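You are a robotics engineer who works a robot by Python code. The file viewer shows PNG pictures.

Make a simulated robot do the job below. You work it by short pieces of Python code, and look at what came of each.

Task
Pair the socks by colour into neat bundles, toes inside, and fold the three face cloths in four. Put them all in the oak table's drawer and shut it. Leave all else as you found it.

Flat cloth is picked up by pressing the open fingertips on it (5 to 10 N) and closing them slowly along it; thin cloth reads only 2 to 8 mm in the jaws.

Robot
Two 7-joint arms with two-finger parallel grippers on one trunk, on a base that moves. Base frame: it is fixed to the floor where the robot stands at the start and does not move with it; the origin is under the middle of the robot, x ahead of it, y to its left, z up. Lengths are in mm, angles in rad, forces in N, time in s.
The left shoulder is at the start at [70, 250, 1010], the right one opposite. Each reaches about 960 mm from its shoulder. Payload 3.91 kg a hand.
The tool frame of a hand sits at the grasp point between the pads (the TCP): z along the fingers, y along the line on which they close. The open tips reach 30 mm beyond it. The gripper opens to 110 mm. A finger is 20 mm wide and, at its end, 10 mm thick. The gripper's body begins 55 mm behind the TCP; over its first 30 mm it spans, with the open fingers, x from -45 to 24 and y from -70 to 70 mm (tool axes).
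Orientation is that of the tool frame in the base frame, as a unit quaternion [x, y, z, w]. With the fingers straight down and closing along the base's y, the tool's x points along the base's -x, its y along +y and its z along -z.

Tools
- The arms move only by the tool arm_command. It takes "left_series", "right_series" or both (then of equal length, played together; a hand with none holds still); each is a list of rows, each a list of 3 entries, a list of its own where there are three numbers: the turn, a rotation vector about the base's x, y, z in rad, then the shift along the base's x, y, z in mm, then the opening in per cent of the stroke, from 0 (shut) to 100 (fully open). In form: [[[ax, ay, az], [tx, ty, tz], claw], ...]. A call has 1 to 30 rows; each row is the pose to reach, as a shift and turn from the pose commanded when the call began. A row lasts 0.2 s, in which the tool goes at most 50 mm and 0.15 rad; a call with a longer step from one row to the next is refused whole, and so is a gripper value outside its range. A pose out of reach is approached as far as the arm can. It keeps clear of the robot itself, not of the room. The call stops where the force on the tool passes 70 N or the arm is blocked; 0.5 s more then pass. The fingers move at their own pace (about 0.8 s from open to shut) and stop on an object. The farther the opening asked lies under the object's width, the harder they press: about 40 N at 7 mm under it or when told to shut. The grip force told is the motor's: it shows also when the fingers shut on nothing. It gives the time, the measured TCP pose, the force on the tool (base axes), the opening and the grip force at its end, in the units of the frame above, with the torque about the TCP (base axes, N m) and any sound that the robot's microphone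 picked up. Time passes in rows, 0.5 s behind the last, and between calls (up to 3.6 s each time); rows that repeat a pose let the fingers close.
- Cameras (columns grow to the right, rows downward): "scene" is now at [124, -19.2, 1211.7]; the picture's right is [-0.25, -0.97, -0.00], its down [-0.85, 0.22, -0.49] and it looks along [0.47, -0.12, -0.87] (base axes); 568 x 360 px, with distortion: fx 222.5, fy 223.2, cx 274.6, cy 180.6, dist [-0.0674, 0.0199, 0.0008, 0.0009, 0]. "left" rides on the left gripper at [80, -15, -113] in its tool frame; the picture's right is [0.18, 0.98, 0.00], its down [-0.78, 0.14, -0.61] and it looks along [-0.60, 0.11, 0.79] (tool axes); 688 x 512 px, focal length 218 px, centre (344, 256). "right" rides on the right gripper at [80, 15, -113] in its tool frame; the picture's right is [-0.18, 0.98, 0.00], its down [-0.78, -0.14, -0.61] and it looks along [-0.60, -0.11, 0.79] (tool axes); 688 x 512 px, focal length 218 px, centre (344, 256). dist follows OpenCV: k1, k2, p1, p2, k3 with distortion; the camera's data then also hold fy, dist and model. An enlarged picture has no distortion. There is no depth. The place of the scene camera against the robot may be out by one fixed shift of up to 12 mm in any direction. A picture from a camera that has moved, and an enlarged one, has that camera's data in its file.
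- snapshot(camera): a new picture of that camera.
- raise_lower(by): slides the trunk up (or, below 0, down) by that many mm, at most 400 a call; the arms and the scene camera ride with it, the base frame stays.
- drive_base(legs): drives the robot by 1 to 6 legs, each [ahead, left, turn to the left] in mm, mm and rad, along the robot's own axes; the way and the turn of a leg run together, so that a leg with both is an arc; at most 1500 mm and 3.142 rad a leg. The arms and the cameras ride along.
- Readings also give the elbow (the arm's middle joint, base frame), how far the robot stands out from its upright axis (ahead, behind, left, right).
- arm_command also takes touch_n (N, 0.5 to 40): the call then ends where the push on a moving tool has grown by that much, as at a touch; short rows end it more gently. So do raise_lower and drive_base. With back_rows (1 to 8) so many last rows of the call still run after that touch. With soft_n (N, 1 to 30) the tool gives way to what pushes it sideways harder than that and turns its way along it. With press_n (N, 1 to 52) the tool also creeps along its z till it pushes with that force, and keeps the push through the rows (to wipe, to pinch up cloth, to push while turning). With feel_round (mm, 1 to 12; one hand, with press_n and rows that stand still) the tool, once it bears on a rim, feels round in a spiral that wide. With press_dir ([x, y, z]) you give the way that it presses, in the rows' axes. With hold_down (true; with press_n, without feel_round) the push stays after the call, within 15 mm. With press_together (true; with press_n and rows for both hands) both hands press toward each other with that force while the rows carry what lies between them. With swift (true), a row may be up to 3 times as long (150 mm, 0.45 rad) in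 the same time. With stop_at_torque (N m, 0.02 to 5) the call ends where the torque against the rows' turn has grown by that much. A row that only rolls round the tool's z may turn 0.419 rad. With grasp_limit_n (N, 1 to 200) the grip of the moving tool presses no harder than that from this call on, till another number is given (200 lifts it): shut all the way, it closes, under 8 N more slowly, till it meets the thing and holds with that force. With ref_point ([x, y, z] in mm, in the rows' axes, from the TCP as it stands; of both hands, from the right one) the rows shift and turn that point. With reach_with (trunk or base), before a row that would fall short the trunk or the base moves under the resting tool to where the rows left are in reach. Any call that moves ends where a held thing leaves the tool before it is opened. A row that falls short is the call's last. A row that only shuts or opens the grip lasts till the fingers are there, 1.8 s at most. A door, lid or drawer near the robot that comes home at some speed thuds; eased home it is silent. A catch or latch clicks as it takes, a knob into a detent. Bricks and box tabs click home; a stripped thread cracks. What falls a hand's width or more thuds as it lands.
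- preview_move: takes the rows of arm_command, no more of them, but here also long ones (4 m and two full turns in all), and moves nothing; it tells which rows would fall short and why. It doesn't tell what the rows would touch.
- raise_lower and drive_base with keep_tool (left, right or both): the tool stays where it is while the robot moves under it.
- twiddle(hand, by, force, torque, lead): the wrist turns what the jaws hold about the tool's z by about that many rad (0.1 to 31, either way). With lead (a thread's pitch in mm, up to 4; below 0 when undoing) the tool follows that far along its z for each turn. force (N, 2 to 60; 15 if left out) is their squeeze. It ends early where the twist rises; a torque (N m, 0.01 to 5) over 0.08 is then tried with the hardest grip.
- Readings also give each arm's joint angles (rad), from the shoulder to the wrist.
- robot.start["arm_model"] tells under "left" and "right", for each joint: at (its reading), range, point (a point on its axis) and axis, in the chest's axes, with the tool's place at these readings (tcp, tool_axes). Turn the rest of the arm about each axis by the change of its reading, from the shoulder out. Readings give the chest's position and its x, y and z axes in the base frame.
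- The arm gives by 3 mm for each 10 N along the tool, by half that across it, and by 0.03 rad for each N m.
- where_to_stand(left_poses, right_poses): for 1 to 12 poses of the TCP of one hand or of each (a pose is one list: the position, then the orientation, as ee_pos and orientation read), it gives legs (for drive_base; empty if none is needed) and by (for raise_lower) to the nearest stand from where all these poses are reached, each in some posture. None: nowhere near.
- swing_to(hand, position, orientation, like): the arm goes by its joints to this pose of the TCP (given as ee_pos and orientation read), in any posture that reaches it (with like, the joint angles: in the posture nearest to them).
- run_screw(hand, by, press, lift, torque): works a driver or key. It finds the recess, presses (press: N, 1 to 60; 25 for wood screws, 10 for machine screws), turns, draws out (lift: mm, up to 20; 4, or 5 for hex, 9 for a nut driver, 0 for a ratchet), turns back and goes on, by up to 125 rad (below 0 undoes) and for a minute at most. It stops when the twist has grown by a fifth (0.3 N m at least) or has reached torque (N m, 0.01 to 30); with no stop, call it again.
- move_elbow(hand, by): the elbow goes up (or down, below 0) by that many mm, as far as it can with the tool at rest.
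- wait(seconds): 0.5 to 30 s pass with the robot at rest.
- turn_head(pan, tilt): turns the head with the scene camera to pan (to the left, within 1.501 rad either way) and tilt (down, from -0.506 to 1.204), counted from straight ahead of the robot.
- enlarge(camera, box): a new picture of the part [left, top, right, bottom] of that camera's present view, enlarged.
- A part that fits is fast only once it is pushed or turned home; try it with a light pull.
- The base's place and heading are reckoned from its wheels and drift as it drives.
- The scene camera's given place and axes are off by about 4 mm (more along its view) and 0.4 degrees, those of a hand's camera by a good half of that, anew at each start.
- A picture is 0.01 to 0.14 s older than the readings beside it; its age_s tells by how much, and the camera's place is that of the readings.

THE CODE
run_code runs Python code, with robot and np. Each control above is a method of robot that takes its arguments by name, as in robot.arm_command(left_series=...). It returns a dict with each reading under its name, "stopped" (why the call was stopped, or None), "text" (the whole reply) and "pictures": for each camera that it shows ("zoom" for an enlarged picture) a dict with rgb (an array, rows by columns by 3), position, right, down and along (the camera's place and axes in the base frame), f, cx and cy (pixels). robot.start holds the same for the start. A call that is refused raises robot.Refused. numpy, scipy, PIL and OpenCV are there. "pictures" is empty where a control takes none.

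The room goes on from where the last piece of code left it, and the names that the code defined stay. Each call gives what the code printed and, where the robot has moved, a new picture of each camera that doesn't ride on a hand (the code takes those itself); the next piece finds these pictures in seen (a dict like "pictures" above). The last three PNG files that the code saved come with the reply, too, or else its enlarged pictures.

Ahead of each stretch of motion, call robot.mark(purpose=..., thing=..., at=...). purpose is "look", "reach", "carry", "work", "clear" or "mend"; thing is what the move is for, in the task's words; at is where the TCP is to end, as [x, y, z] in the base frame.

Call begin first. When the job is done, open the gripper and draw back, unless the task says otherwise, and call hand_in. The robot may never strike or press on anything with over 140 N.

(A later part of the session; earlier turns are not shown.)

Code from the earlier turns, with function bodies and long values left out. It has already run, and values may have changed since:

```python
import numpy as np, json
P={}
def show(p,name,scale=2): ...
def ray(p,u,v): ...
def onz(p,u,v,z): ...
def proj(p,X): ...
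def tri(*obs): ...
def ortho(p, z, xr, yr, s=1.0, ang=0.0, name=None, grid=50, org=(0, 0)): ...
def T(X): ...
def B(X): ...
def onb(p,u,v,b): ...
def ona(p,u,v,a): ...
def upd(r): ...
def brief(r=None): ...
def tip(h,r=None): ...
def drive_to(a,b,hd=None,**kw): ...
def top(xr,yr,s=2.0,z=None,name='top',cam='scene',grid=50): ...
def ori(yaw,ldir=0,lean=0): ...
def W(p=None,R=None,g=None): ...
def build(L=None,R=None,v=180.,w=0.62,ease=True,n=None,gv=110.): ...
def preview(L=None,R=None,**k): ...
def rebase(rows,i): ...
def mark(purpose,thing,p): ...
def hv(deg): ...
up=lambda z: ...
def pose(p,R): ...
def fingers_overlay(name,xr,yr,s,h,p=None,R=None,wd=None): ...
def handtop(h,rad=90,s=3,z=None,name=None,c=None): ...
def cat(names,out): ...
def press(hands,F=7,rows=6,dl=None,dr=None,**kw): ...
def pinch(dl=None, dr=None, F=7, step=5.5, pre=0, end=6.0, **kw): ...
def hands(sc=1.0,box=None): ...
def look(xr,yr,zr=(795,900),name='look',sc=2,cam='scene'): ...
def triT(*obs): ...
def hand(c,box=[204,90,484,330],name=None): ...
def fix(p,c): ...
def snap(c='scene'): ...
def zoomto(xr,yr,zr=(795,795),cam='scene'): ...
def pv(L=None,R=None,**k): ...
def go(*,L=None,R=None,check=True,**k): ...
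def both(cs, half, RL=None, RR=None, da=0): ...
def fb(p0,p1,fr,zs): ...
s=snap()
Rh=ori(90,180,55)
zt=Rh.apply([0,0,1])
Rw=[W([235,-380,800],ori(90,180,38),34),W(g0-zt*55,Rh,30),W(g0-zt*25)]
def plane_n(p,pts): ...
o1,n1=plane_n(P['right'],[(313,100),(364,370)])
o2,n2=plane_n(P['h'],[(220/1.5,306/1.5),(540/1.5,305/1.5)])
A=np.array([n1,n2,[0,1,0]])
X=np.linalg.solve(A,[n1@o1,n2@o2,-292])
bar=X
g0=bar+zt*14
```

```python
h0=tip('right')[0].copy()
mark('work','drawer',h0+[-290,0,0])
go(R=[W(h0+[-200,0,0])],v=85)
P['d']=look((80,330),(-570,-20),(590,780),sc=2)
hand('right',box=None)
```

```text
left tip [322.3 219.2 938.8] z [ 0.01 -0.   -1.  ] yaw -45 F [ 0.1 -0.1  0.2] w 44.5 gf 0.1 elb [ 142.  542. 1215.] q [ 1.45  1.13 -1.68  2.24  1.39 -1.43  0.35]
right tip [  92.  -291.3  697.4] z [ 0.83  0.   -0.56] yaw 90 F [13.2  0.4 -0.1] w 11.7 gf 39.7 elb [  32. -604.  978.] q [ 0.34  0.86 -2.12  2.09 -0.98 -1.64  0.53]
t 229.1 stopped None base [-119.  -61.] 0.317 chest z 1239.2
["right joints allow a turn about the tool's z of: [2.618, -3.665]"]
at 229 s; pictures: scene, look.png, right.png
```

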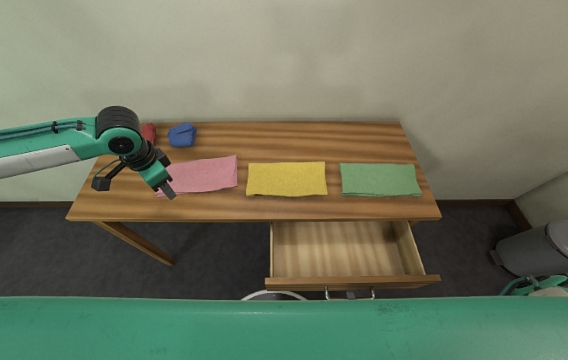

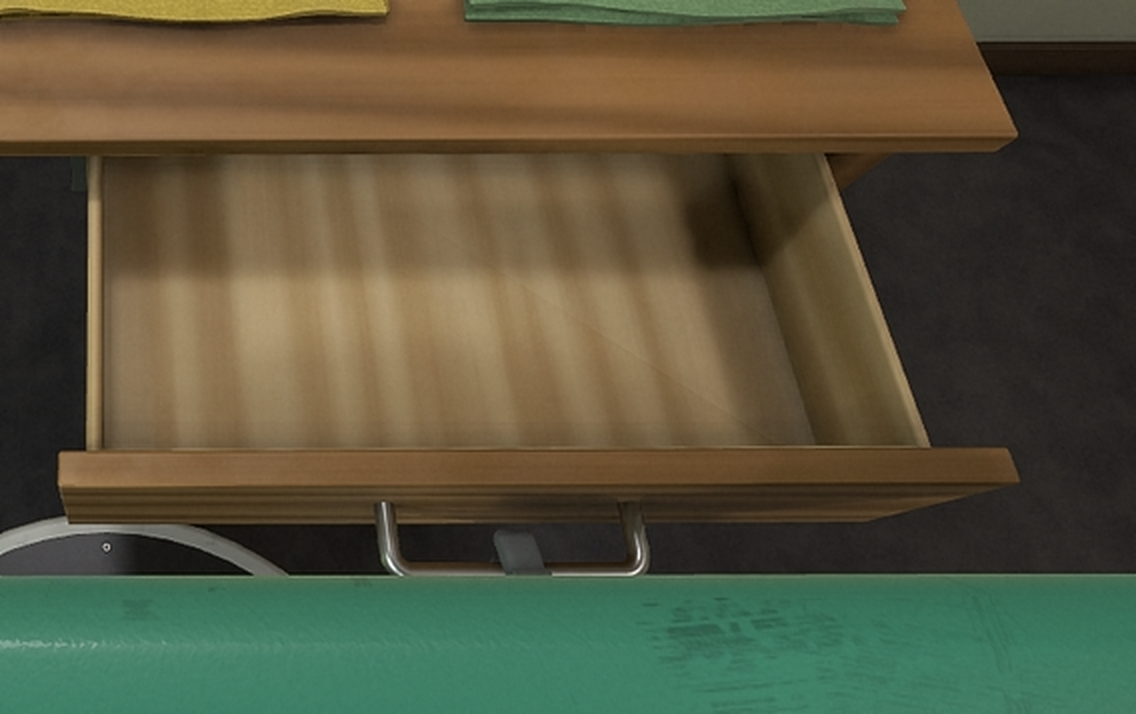

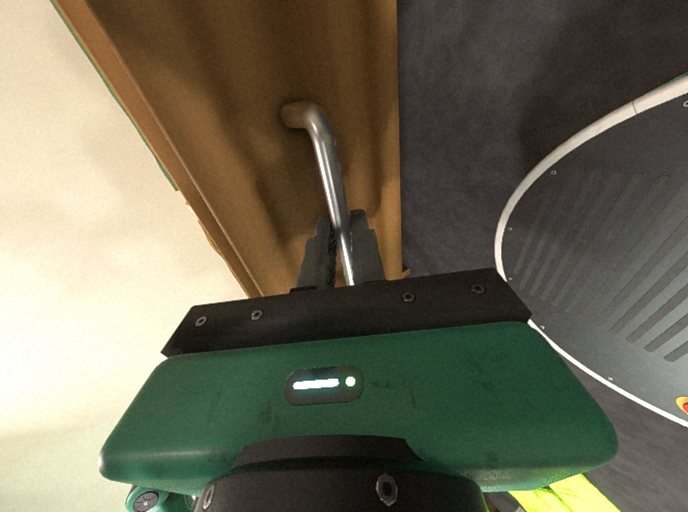

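```python
d=P['d']
print('front top',[ona(d,u/2,v/2,114.5).round() for u,v in [(59,486),(1019,483)]],'bottom',[ona(d,u/2,v/2,114.5).round() for u,v in [(68,522),(868,521)]])
for z in (745,755,765): print(z,'side tops',[T(onz(d,u/2,v/2,z)).round() for u,v in [(88,440),(103,440),(917,440),(928,440),(820,160),(101,160)]])
for z in (610,625,640): print(z,'floor R',[T(onz(d,u/2,v/2,z)).round() for u,v in [(815,442),(727,158),(104,440)]])
go(R=[W(h0+[-300,0,0])],v=60,touch_n=14)
P['d']=look((60,330),(-570,-20),(590,780),sc=2)
```

```text
front top [array([114., -40., 786.]), array([ 114., -534.,  782.])] bottom [array([114., -41., 652.]), array([ 114., -533.,  641.])]
745 side tops [array([144., -54., 745.]), array([144., -62., 745.]), array([ 142., -514.,  745.]), array([ 142., -520.,  745.]), array([ 308., -516.,  745.]), array([309., -61., 745.])]
755 side tops [array([142., -54., 755.]), array([142., -62., 755.]), array([ 140., -507.,  755.]), array([ 140., -513.,  755.]), array([ 303., -510.,  755.]), array([305., -61., 755.])]
765 side tops [array([140., -54., 765.]), array([140., -62., 765.]), array([ 138., -501.,  765.]), array([ 138., -507.,  765.]), array([ 299., -503.,  765.]), array([301., -61., 765.])]
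610 floor R [array([ 166., -533.,  610.]), array([ 366., -534.,  610.]), array([169., -62., 610.])]
625 floor R [array([ 163., -525.,  625.]), array([ 360., -526.,  625.]), array([166., -62., 625.])]
640 floor R [array([ 160., -516.,  640.]), array([ 354., -517.,  640.]), array([163., -63., 640.])]
left tip [321.2 218.7 939.6] z [ 0.01 -0.   -1.  ] yaw -45 F [0.  0.1 0.1] w 44.5 gf 0.1 elb [ 143.  542. 1215.] q [ 1.45  1.13 -1.68  2.24  1.39 -1.42  0.34]
right tip [ -13.9 -291.1  698.8] z [ 0.83 -0.   -0.56] yaw 90 F [-8.2 -0.5 -0.5] w 11.7 gf 40.1 elb [ -47. -599.  962.] q [ 0.04  0.85 -2.05  2.02 -1.2  -1.72  0.53]
t 234.0 stopped stopped in row 11 (right hand): the force on the tool changed by as much as was asked; the commanded pose now lies on the row's line, as far along as the tool got base [-119.  -61.] 0.317 chest z 1240.0
["right joints allow a turn about the tool's z of: [2.443, -3.665]", "stopped in row 11 (right hand): the force on the tool changed by as much as was asked; the commanded pose now lies on the row's line, as far along as the tool got"]
at 234 s; pictures: scene, look.png
```

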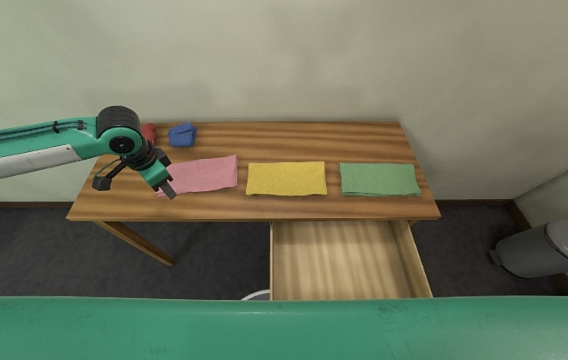

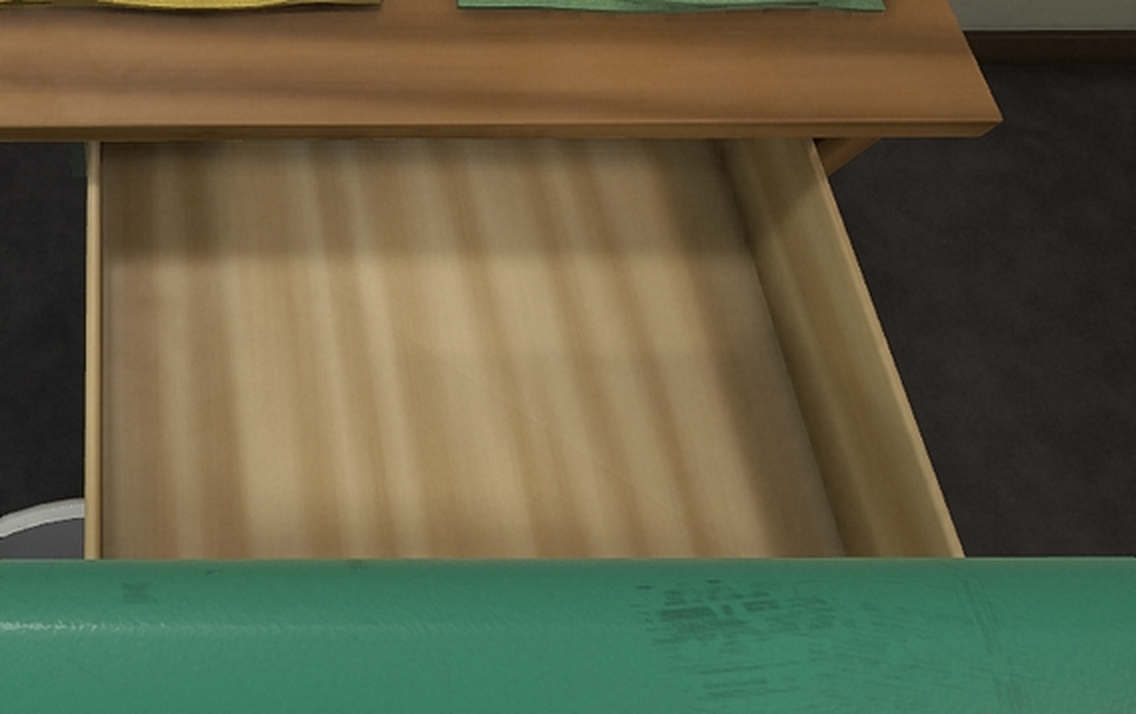

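```python
P['t']=top((340,560),(-600,60),1.7,z=803,name='t2')
hp=tip('right')[0].copy(); zt=tip('right')[1].apply([0,0,1])
m=np.array([444,-430,0.])
Rw=[W(hp-zt*42,g=32),W([-45,-330,800],ori(90,180,55),40),W([170,-400,825],ori(75,180,45),48),W([370,-428,860],ori(25,180,12)),W(m+up(830),ori(0))]
print(pv(None,Rw))
```

```text
every row is in reach
at 234 s; pictures: scene, t2.png
```

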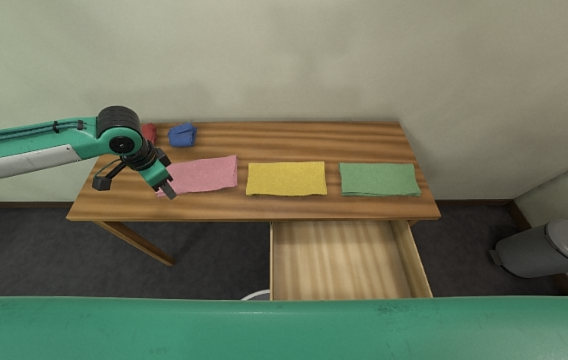

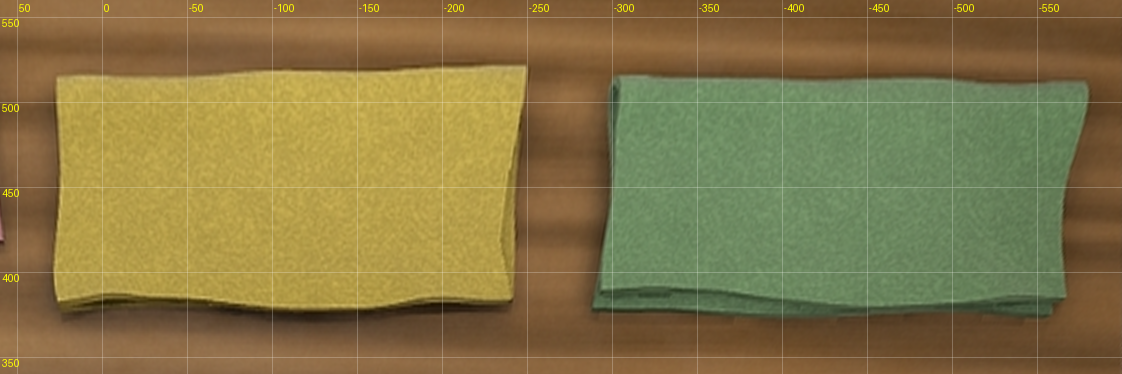

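```python
mark('clear','drawer',hp-zt*42)
go(R=[W(g=32)],ease=False,n=1,quiet=True)
m=np.array([445,-433,0.])
mark('reach','green face cloth',m+up(803))
Rw=[W(hp-zt*42,g=32),W([-45,-330,800],ori(90,180,55),40),W([170,-400,825],ori(75,180,45),50),W([370,-428,860],ori(25,180,12)),W(m+up(828),ori(0))]
go(R=Rw,v=230,w=0.7)
handtop('right',z=803,rad=160,s=2.5);
```

```text
left tip [321.8 218.8 939.4] z [ 0.01 -0.   -1.  ] yaw -45 F [ 0.1 -0.   0.1] w 44.5 gf 0.0 elb [ 142.  542. 1216.] q [ 1.45  1.13 -1.68  2.24  1.39 -1.42  0.35]
right tip [ 449.7 -433.7  827.5] z [-0.   -0.01 -1.  ] yaw 0 F [-0.3  0.2 -0.3] w 49.5 gf 0.0 elb [ 144. -638. 1109.] q [ 0.94  1.   -1.22  1.68  1.22 -1.43  0.65]
t 240.8 stopped None base [-119.  -61.] 0.317 chest z 1239.9
["right joints allow a turn about the tool's z of: [2.443, -3.665]"]
at 241 s; pictures: scene, ht_right.png
```

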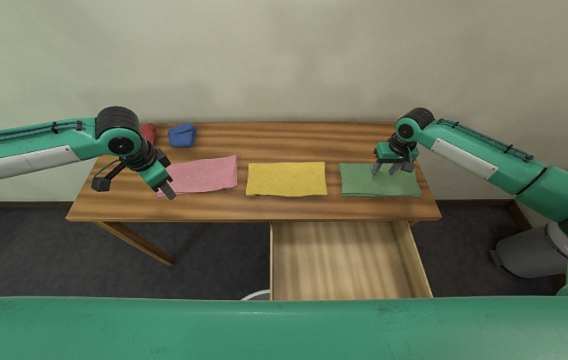

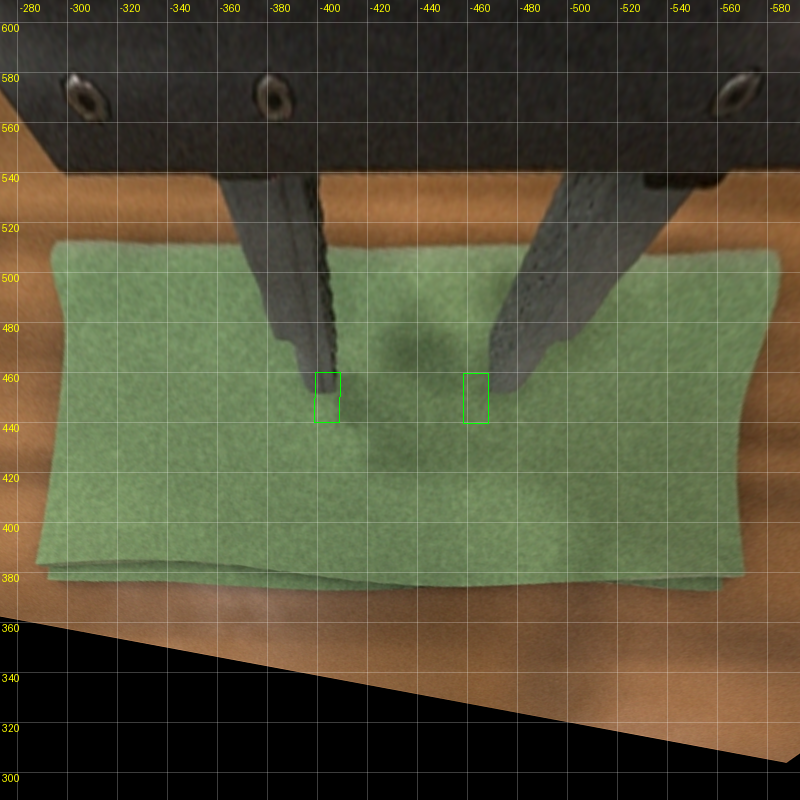

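```python
go(R=[W([443,-435,816]),W([442,-435,806],ori(-1))],v=70,quiet=True)
r=press(('right',),9,4); assert T(r['right_force'])[2]>4
mark('work','green face cloth',[442,-435,960])
r=pinch(None,[0,0,0],F=9,step=5)
hand('right',[104,40,584,340])
P['a']=look((340,560),(-600,-270),(795,840),sc=1.5)
```

```text
left tip [321.2 219.1 939.3] z [ 0.01 -0.   -1.  ] yaw -45 F [ 0.1 -0.   0.2] w 44.5 gf 0.2 elb [ 142.  542. 1216.] q [ 1.45  1.13 -1.68  2.24  1.39 -1.42  0.35]
right tip [ 442.5 -435.5  800.9] z [ 0.  0. -1.] yaw -1 F [-1.5 -0.8  9. ] w 49.4 gf 0.0 elb [ 138. -637. 1100.] q [ 0.9   0.99 -1.22  1.66  1.19 -1.38  0.66]
t 242.8 stopped None base [-119.  -61.] 0.317 chest z 1240.3
["right joints allow a turn about the tool's z of: [2.443, -3.665]"]
left tip [321.4 219.3 939.4] z [ 0.01 -0.   -1.  ] yaw -45 F [ 0.1 -0.1  0.1] w 44.5 gf 0.0 elb [ 142.  542. 1216.] q [ 1.45  1.13 -1.68  2.24  1.39 -1.42  0.35]
right tip [ 443.1 -434.8  800.9] z [ 0.01  0.01 -1.  ] yaw -1 F [ 0.2  1.1 10.8] w 8.0 gf 37.6 elb [ 137. -637. 1100.] q [ 0.89  1.   -1.22  1.67  1.2  -1.37  0.65]
t 247.1 stopped None base [-119.  -61.] 0.317 chest z 1240.2
["right joints allow a turn about the tool's z of: [2.443, -3.665]"]
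at 247 s; pictures: scene, right.png, look.png
```

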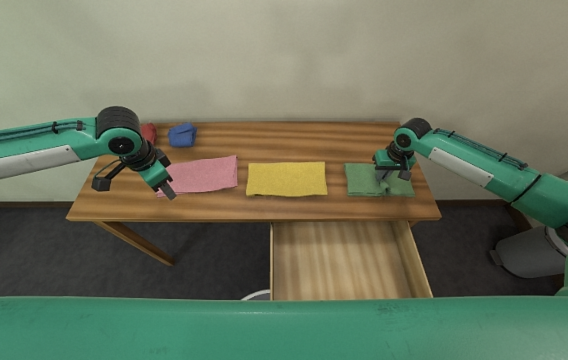

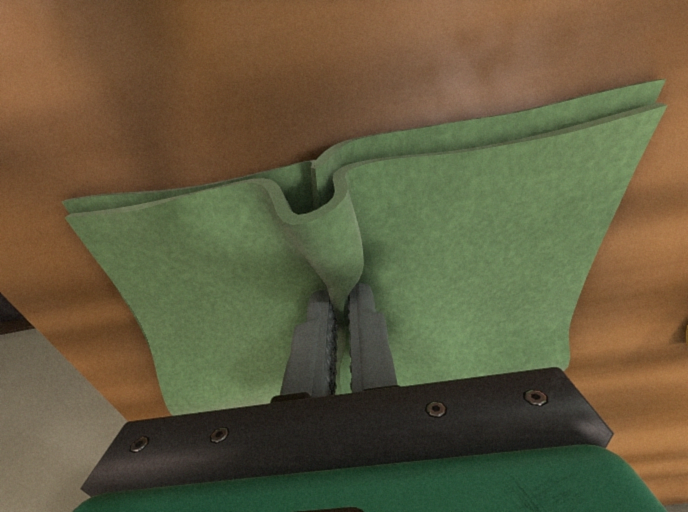

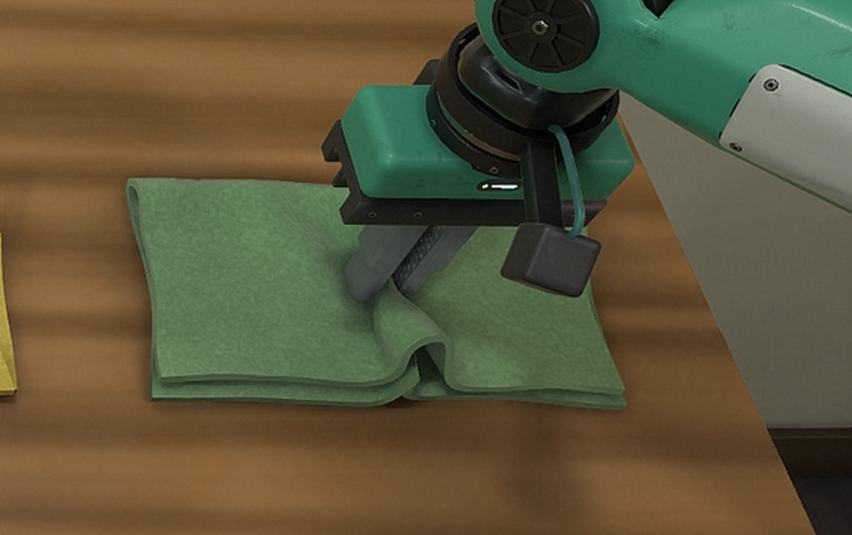

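```python
mark('carry','green face cloth',[175,-438,650])
go(R=[W([442,-435,870]),W([438,-436,945],ori(8)),W([410,-438,960],ori(50)),W([380,-438,955],ori(90))],v=110,w=0.6)
hand('right',[184,70,504,330])
P['a']=look((340,420),(-530,-350),(795,990),sc=1.5)
```

```text
left tip [321.8 218.7 939.3] z [ 0.01 -0.   -1.  ] yaw -45 F [0.  0.1 0.1] w 44.5 gf 0.1 elb [ 142.  542. 1216.] q [ 1.45  1.13 -1.68  2.24  1.38 -1.42  0.35]
right tip [ 380.  -439.2  950.7] z [ 0.   -0.01 -1.  ] yaw 90 F [-0.   0.2 -0.9] w 7.3 gf 35.3 elb [  95. -679. 1174.] q [ 1.09  1.21 -1.19  2.01  1.38 -1.57 -0.8 ]
t 251.5 stopped None base [-119.  -61.] 0.317 chest z 1240.5
["right joints allow a turn about the tool's z of: [3.84, -2.094]"]
at 252 s; pictures: scene, right.png, look.png
```

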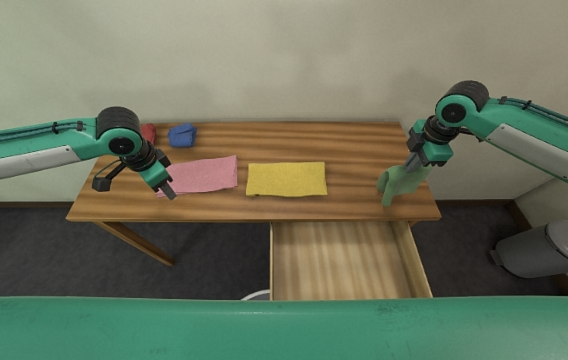

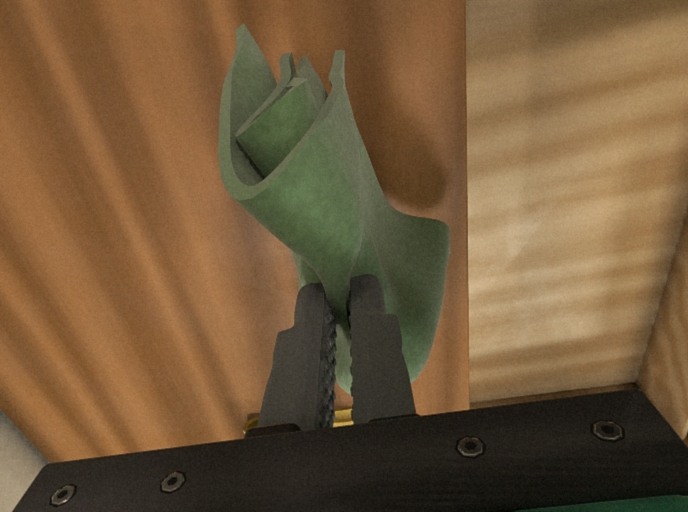

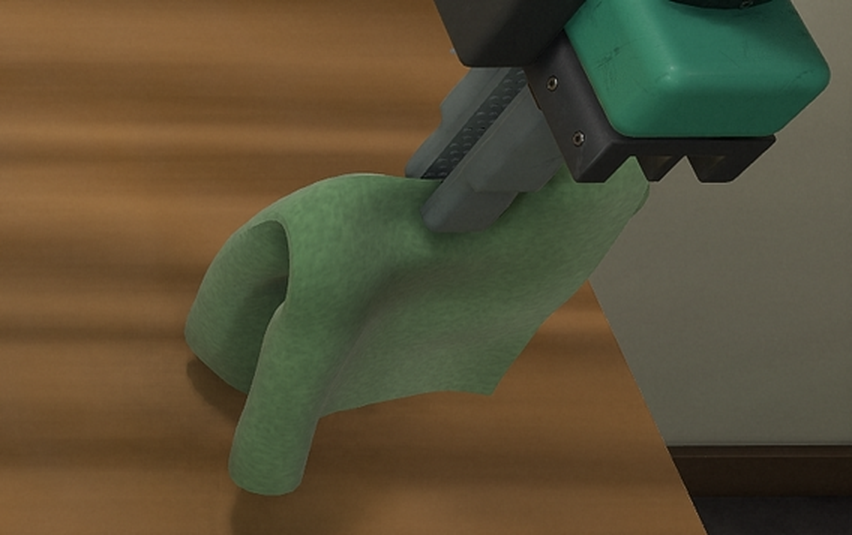

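```python
print('flare',triT((P['a'],262/1.5,492/1.5),(P['right'],445,224)))
print('free near corner',triT((P['a'],494/1.5,392/1.5),(P['right'],340,52)))
print('crest right',triT((P['a'],647/1.5,185/1.5),(P['right'],245,195)))
P['l']=snap('left'); 
q=look((330,430),(-530,-350),(800,970),name='lz',sc=1.3,cam='left')
```

```text
flare (array([ 324.6, -413.9,  828.8]), [3.4, 3.4])
free near corner (array([ 368.8, -513.4,  836.5]), [0.9, 0.9])
crest right (array([ 386.3, -494.8,  970. ]), [13.6, 13.6])
at 252 s; pictures: lz.png
```

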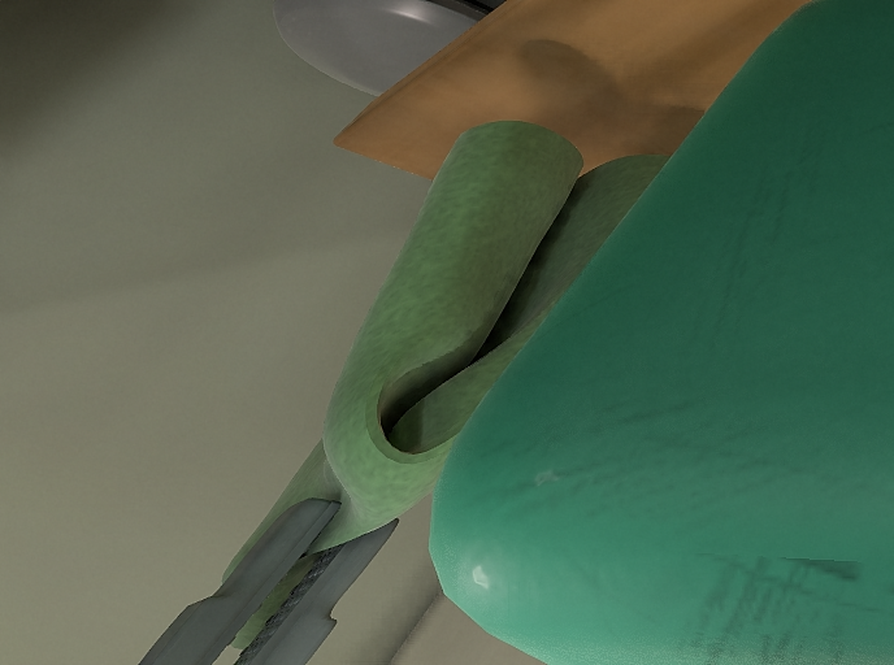

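```python
mark('carry','green face cloth',[176,-435,652])
bb=-435
Rw=[W([250,bb,940]),W([175,bb,860]),W([108,bb,785]),W([88,bb,755]),W([112,bb,733],ori(90,0,3)),W([150,bb,692],ori(90,0,10)),W([176,bb,660],ori(90,0,17))]
go(R=Rw,v=130,w=0.5)
hand('right',[144,40,544,340])
P['a']=look((60,260),(-530,-340),(633,700),sc=1.5)
```

```text
left tip [321.8 218.6 939.4] z [ 0.01 -0.   -1.  ] yaw -45 F [ 0.1 -0.   0. ] w 44.5 gf 0.0 elb [ 142.  542. 1216.] q [ 1.45  1.13 -1.68  2.24  1.39 -1.42  0.35]
right tip [ 176.2 -434.8  660.2] z [-0.29  0.   -0.96] yaw 90 F [-0.4  0.3 -0.6] w 7.2 gf 34.7 elb [  61. -670. 1099.] q [ 0.66  1.16 -1.58  1.9   1.12 -1.12 -0.73]
t 256.3 stopped None base [-119.  -61.] 0.317 chest z 1239.8
["right joints allow a turn about the tool's z of: [3.84, -2.269]"]
at 256 s; pictures: scene, right.png, look.png
```

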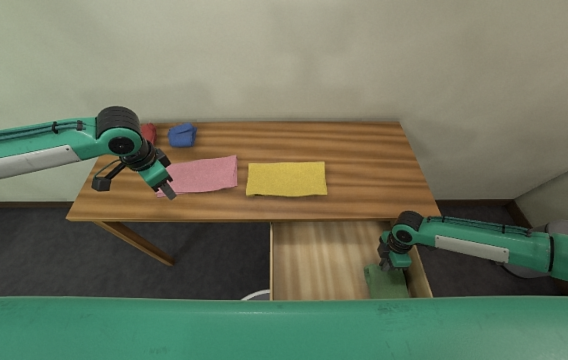

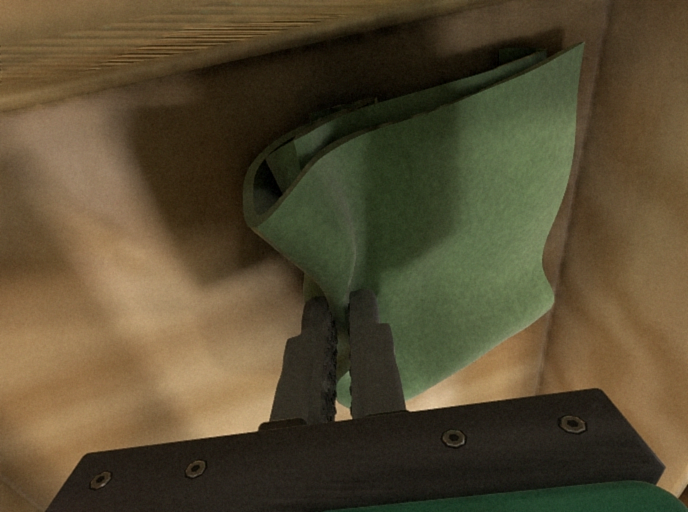

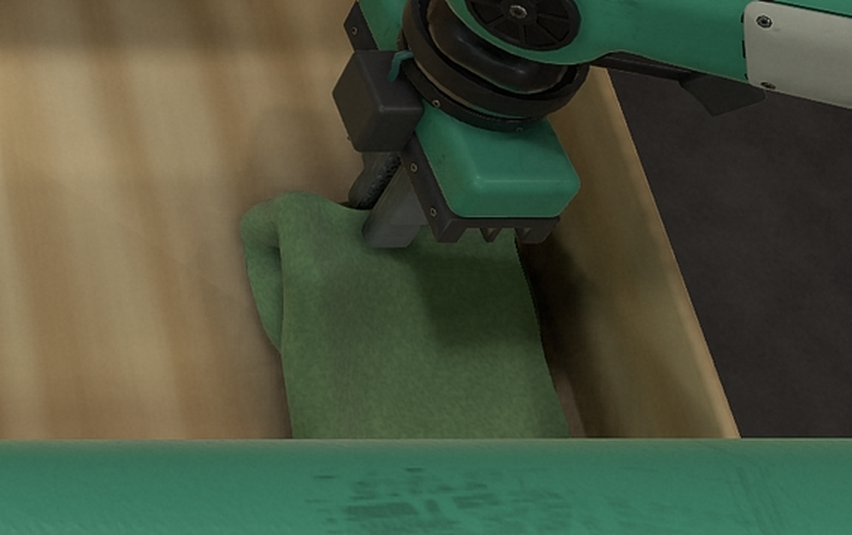

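```python
P['z']=robot.enlarge(camera='right',box=[270,45,500,195])['pictures']['zoom']
def showg(p,name,sc=2,g=0.6):
    im=(255*(p['rgb']/255.)**g).astype(np.uint8); show({'rgb':im},name,sc)
showg(P['z'],'right',2)
for uv in [(583,42),(545,52),(500,50),(375,100),(553,300)]: print(uv,T(onz(P['right'],*uv,640)).round())
q=zoomto((40,230),(-520,-350),(633,680),cam='left'); showg(q,'left',1.5)
```

```text
(583, 42) [  55. -509.  640.]
(545, 52) [  72. -509.  640.]
(500, 50) [  92. -513.  640.]
(375, 100) [ 144. -507.  640.]
(553, 300) [  46. -390.  640.]
at 256 s; pictures: right.png, left.png
```

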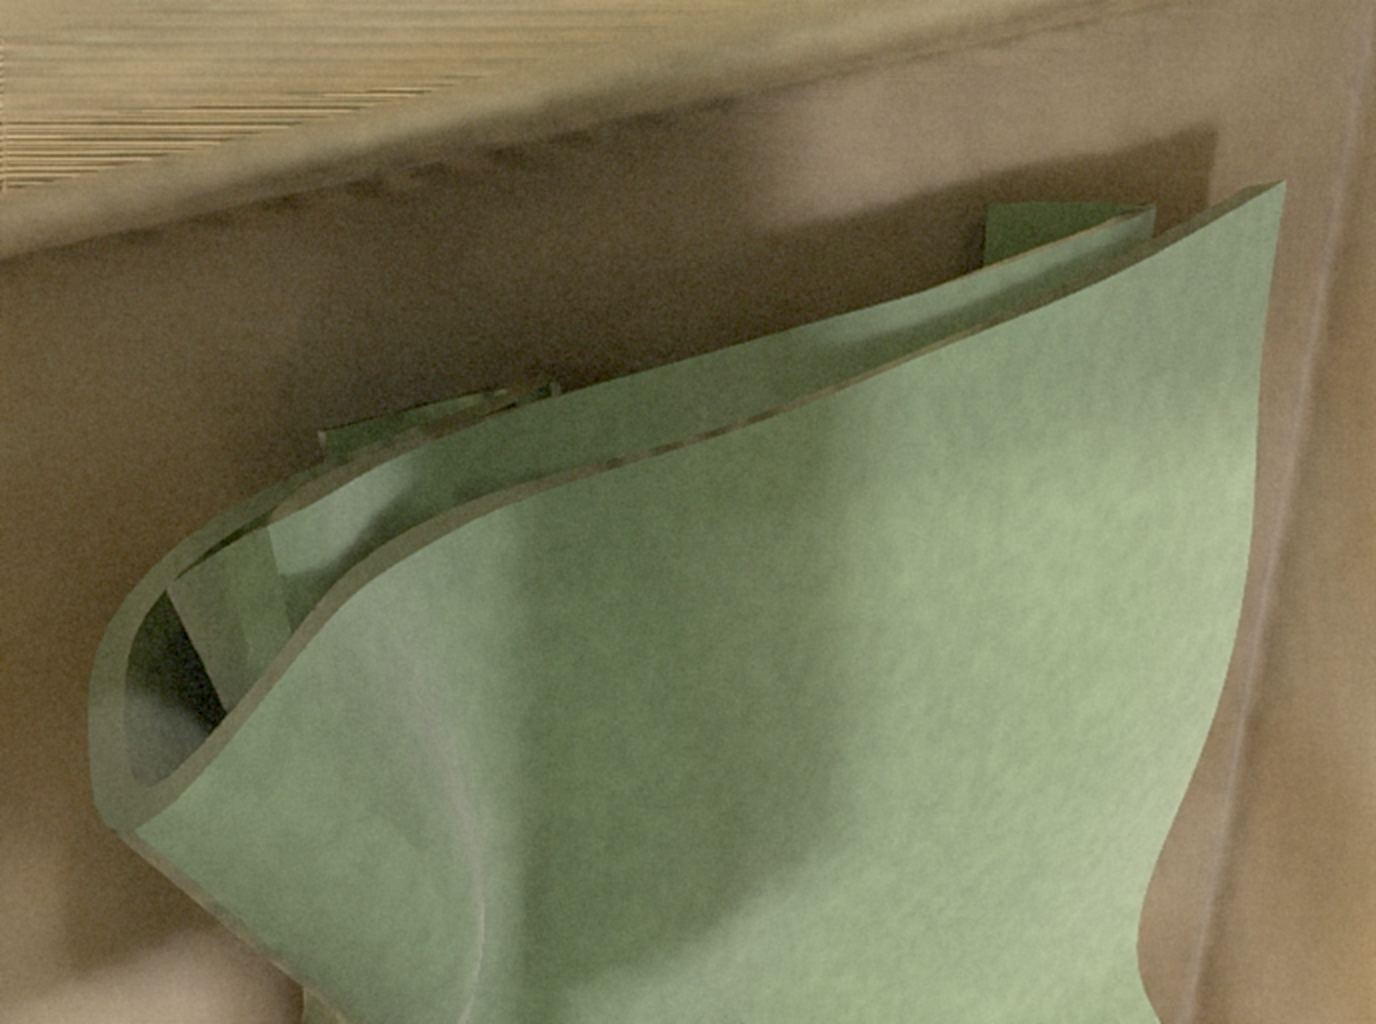

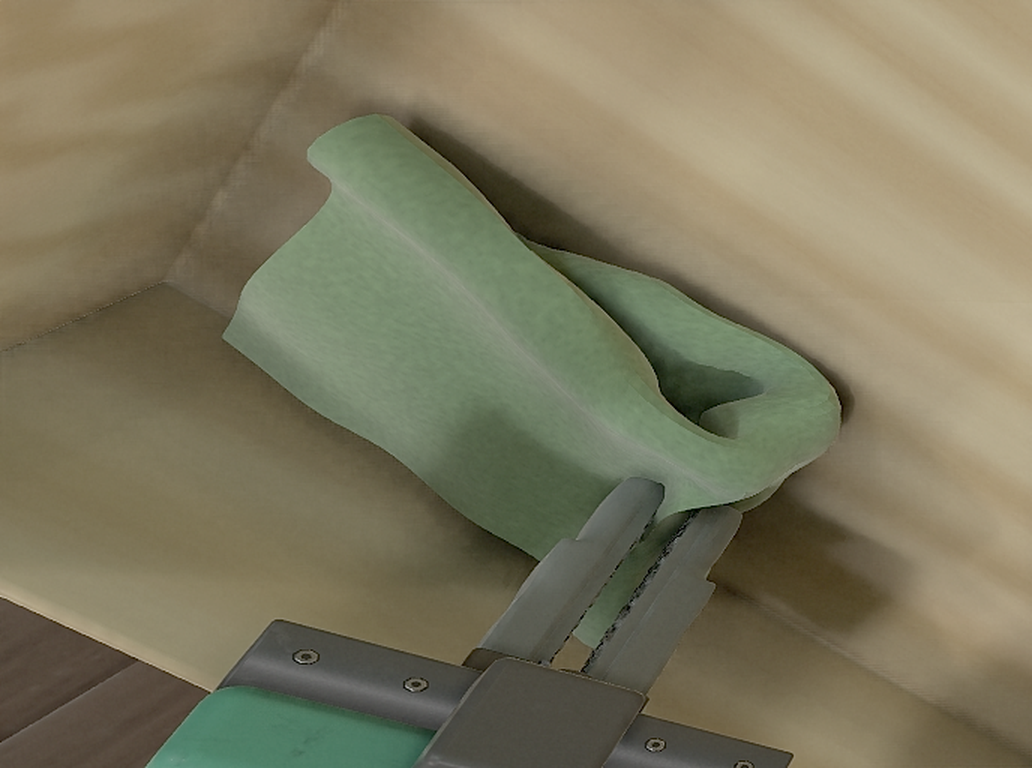

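```python
print('top corner',triT((P['z'],1286/2,181/2),(q,224/1.5,337/1.5)))
o1,n1=plane_n(P['z'],[(1362/2,100/2),(1200/2,1000/2)]); o2,n2=plane_n(q,[(322/1.5,20/1.5),(168/1.5,278/1.5)])
for b in (-500,-400): print(np.linalg.solve(np.array([n1,n2,[0,1,0]]),[n1@o1,n2@o2,b]).round(1))
o,d=ray(q,165/1.5,282/1.5); o=T(o); d=T(d); t=(n1@o1-n1@o)/(n1@d); print('corner',(o+d*t).round(1))
```

```text
top corner (array([  54.8, -508.3,  636.6]), [2.8, 2.8])
[  38.9 -500.   633.3]
[  39.3 -400.   634.6]
corner [  38.7 -499.2  633.1]
at 256 s; pictures: none, as the robot has not moved
```

```python
mark('mend','green face cloth',[272,-435,775])
go(R=[W([185,-435,715],ori(90,0,6)),W([225,-435,765],ori(90)),W([262,-435,778])],v=110,w=0.5)
P['right']=robot.enlarge(camera='right',box=[224,70,464,300])['pictures']['zoom']; showg(P['right'],'right',1.3,0.7)
P['a']=zoomto((200,320),(-530,-350),(640,800)); showg(P['a'],'look',1.5,0.8)
q=zoomto((190,330),(-520,-350),(640,800),cam='left'); showg(q,'left',1.3,0.8)
```

```text
left tip [321.8 218.6 939.4] z [ 0.01 -0.   -1.  ] yaw -45 F [0. 0. 0.] w 44.5 gf 0.0 elb [ 142.  542. 1215.] q [ 1.45  1.13 -1.68  2.24  1.39 -1.42  0.35]
right tip [ 261.4 -434.7  777.8] z [-0.01 -0.01 -1.  ] yaw 90 F [-0.3  0.1 -0.9] w 7.2 gf 34.5 elb [  42. -691. 1152.] q [ 0.78  1.3  -1.43  2.13  1.04 -1.18 -0.65]
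t 258.6 stopped None base [-119.  -61.] 0.317 chest z 1239.8
["right joints allow a turn about the tool's z of: [3.665, -2.443]"]
at 260 s; pictures: scene, right.png, look.png, left.png
```

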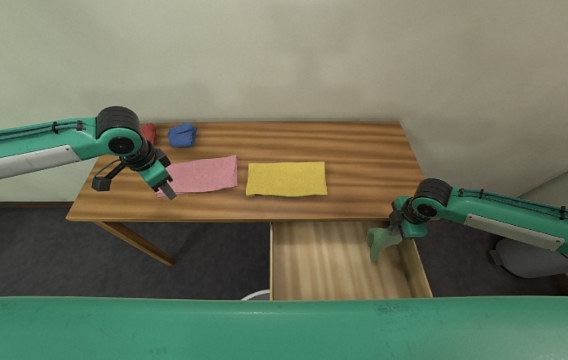

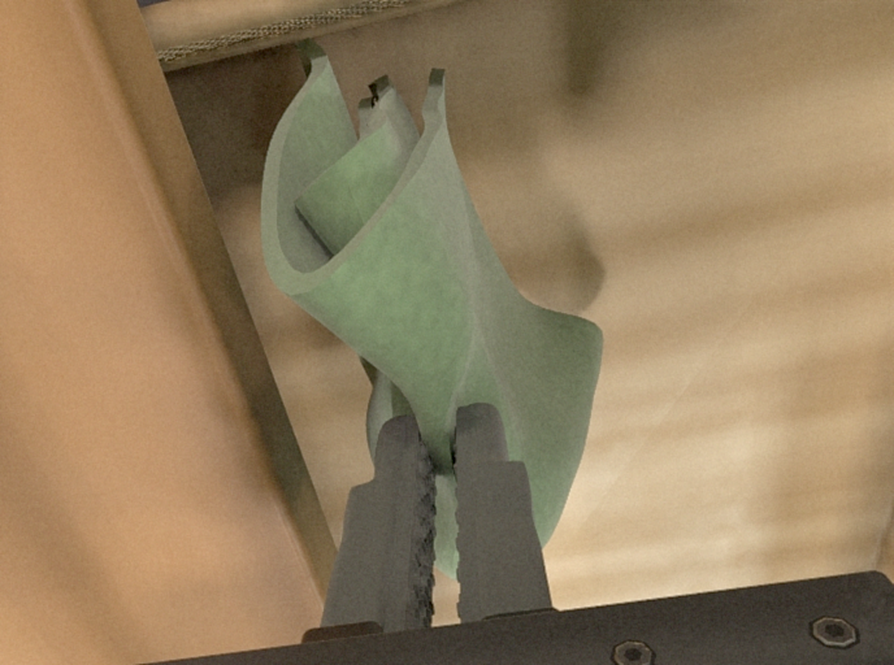

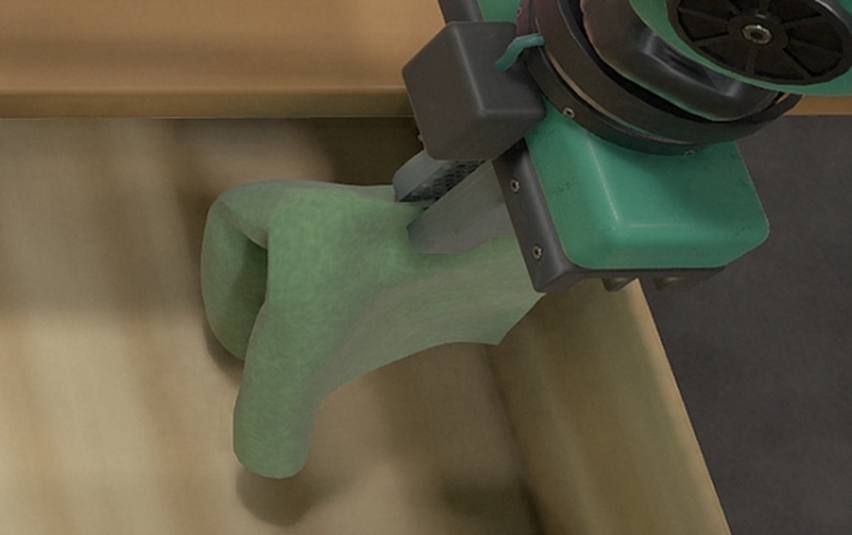

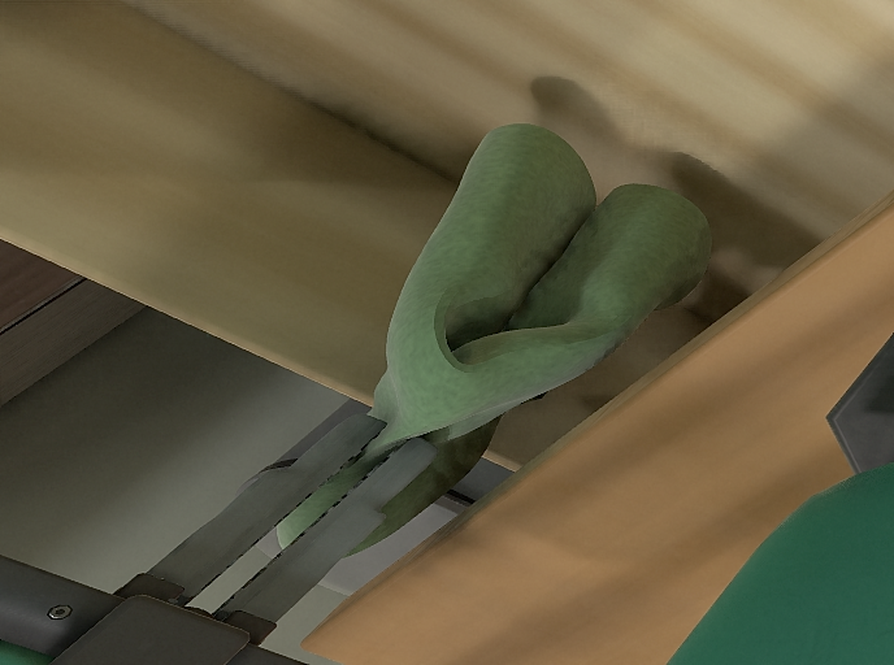

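```python
def ori2(yaw,la,lb):
    # lean of the body toward +a and +b, in degrees
    return ori(yaw,np.degrees(np.arctan2(lb,la)),np.hypot(la,lb))
mark('mend','green face cloth',[262,-432,652])
Rw=[W([222,-370,788],ori2(70,0,0)),W([212,-220,790],ori2(20,0,-8)),W([215,-135,778],ori2(0,-2,-16)),W([222,-175,762],ori2(0,-4,-20)),W([238,-250,748],ori2(0,-7,-20)),W([252,-320,733],ori2(0,-9,-20)),W([258,-365,712],ori2(0,-10,-17))]
go(R=Rw,v=130,w=0.62)
P['right']=robot.enlarge(camera='right',box=[184,60,504,330])['pictures']['zoom']; showg(P['right'],'right',1.3,0.7)
P['a']=zoomto((160,340),(-440,-220),(633,740)); showg(P['a'],'look',1.5,0.8)
q=zoomto((170,340),(-420,-240),(633,740),cam='left'); showg(q,'left',1.3,0.8)
```

```text
left tip [321.7 218.6 939.4] z [ 0.01 -0.   -1.  ] yaw -45 F [0.1 0.1 0. ] w 44.5 gf 0.0 elb [ 143.  542. 1216.] q [ 1.45  1.13 -1.68  2.24  1.39 -1.42  0.35]
right tip [ 257.7 -365.2  712. ] z [ 0.17  0.29 -0.94] yaw 2 F [ 0.1  0.2 -0.5] w 6.6 gf 32.1 elb [  15. -681. 1101.] q [ 0.39  1.22 -1.21  2.06  0.88 -0.75  0.91]
t 265.3 stopped None base [-119.  -61.] 0.317 chest z 1240.1
["right joints allow a turn about the tool's z of: [3.316, -4.538]"]
at 266 s; pictures: scene, right.png, look.png, left.png
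```

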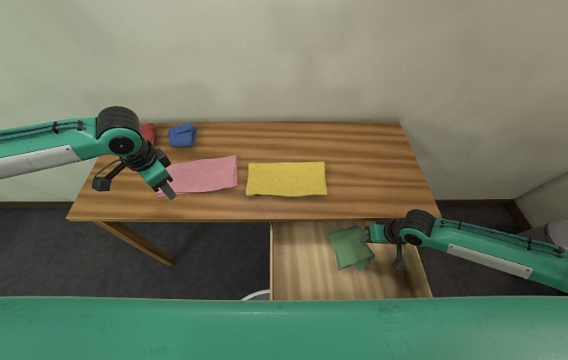

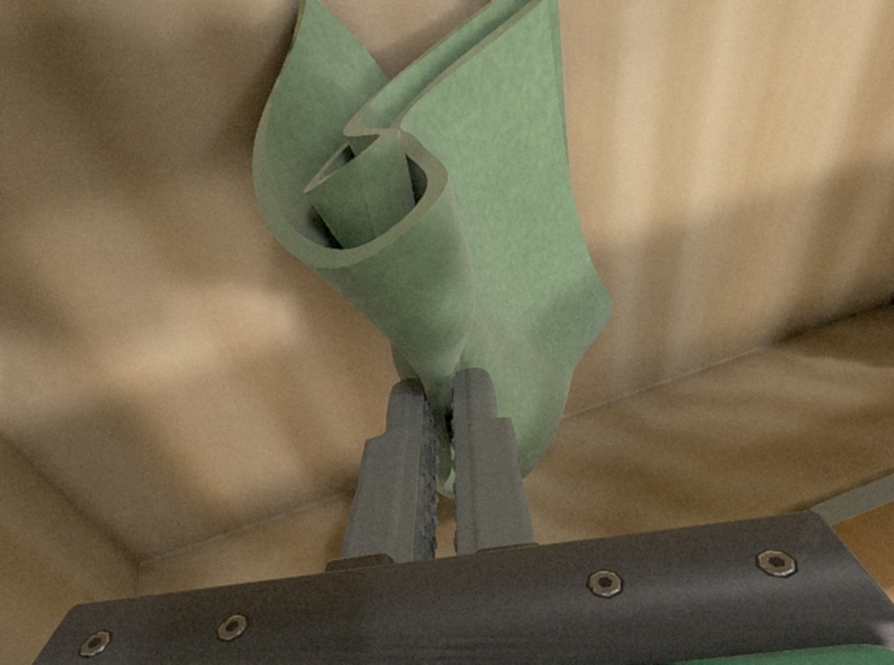

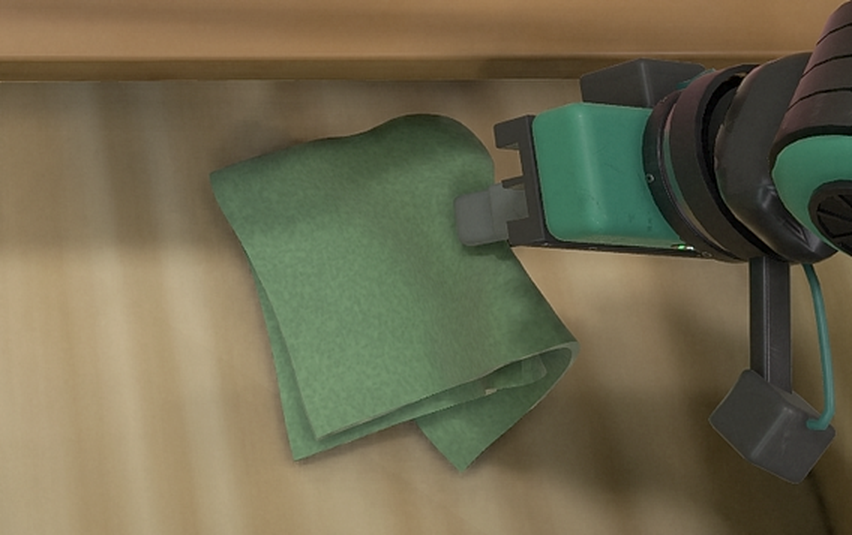

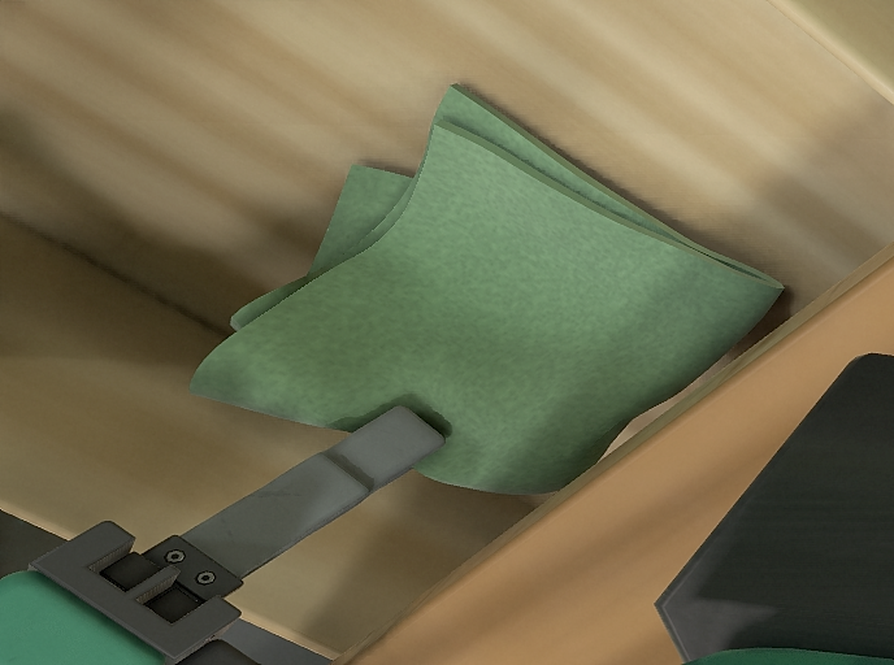

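```python
Rw=[W([258,-383,680],ori2(0,-9,-15)),W([257,-403,656],ori2(0,-8,-11)),W([256,-430,650],ori2(0,-8,-7))]
go(R=Rw,v=80,w=0.4)
def views(xr,yr,zr,box=[144,30,544,340],h='right'):
    o='left' if h=='right' else 'right'
    P[h]=robot.enlarge(camera=h,box=box)['pictures']['zoom']; showg(P[h],h,1.3,0.7)
    P['a']=zoomto(xr,yr,zr); showg(P['a'],'look',1.5,0.8)
    try:
        P[o]=zoomto(xr,yr,zr,cam=o); showg(P[o],o,1.3,0.8)
    except Exception as e: print('no view from',o)
views((160,340),(-480,-270),(633,700))
```

```text
left tip [321.7 218.7 939.3] z [ 0.01 -0.   -1.  ] yaw -45 F [0.1 0.1 0. ] w 44.5 gf 0.0 elb [ 142.  542. 1215.] q [ 1.45  1.13 -1.68  2.24  1.39 -1.42  0.35]
right tip [ 255.7 -430.1  649.6] z [ 0.14  0.12 -0.98] yaw 0 F [0.1 0.9 0.6] w 6.5 gf 32.2 elb [  19. -675. 1086.] q [ 0.38  1.18 -1.27  1.89  0.8  -0.79  0.9 ]
t 267.6 stopped None base [-119.  -61.] 0.317 chest z 1239.8
["right joints allow a turn about the tool's z of: [3.491, -4.538]"]
at 268 s; pictures: scene, right.png, look.png, left.png
```

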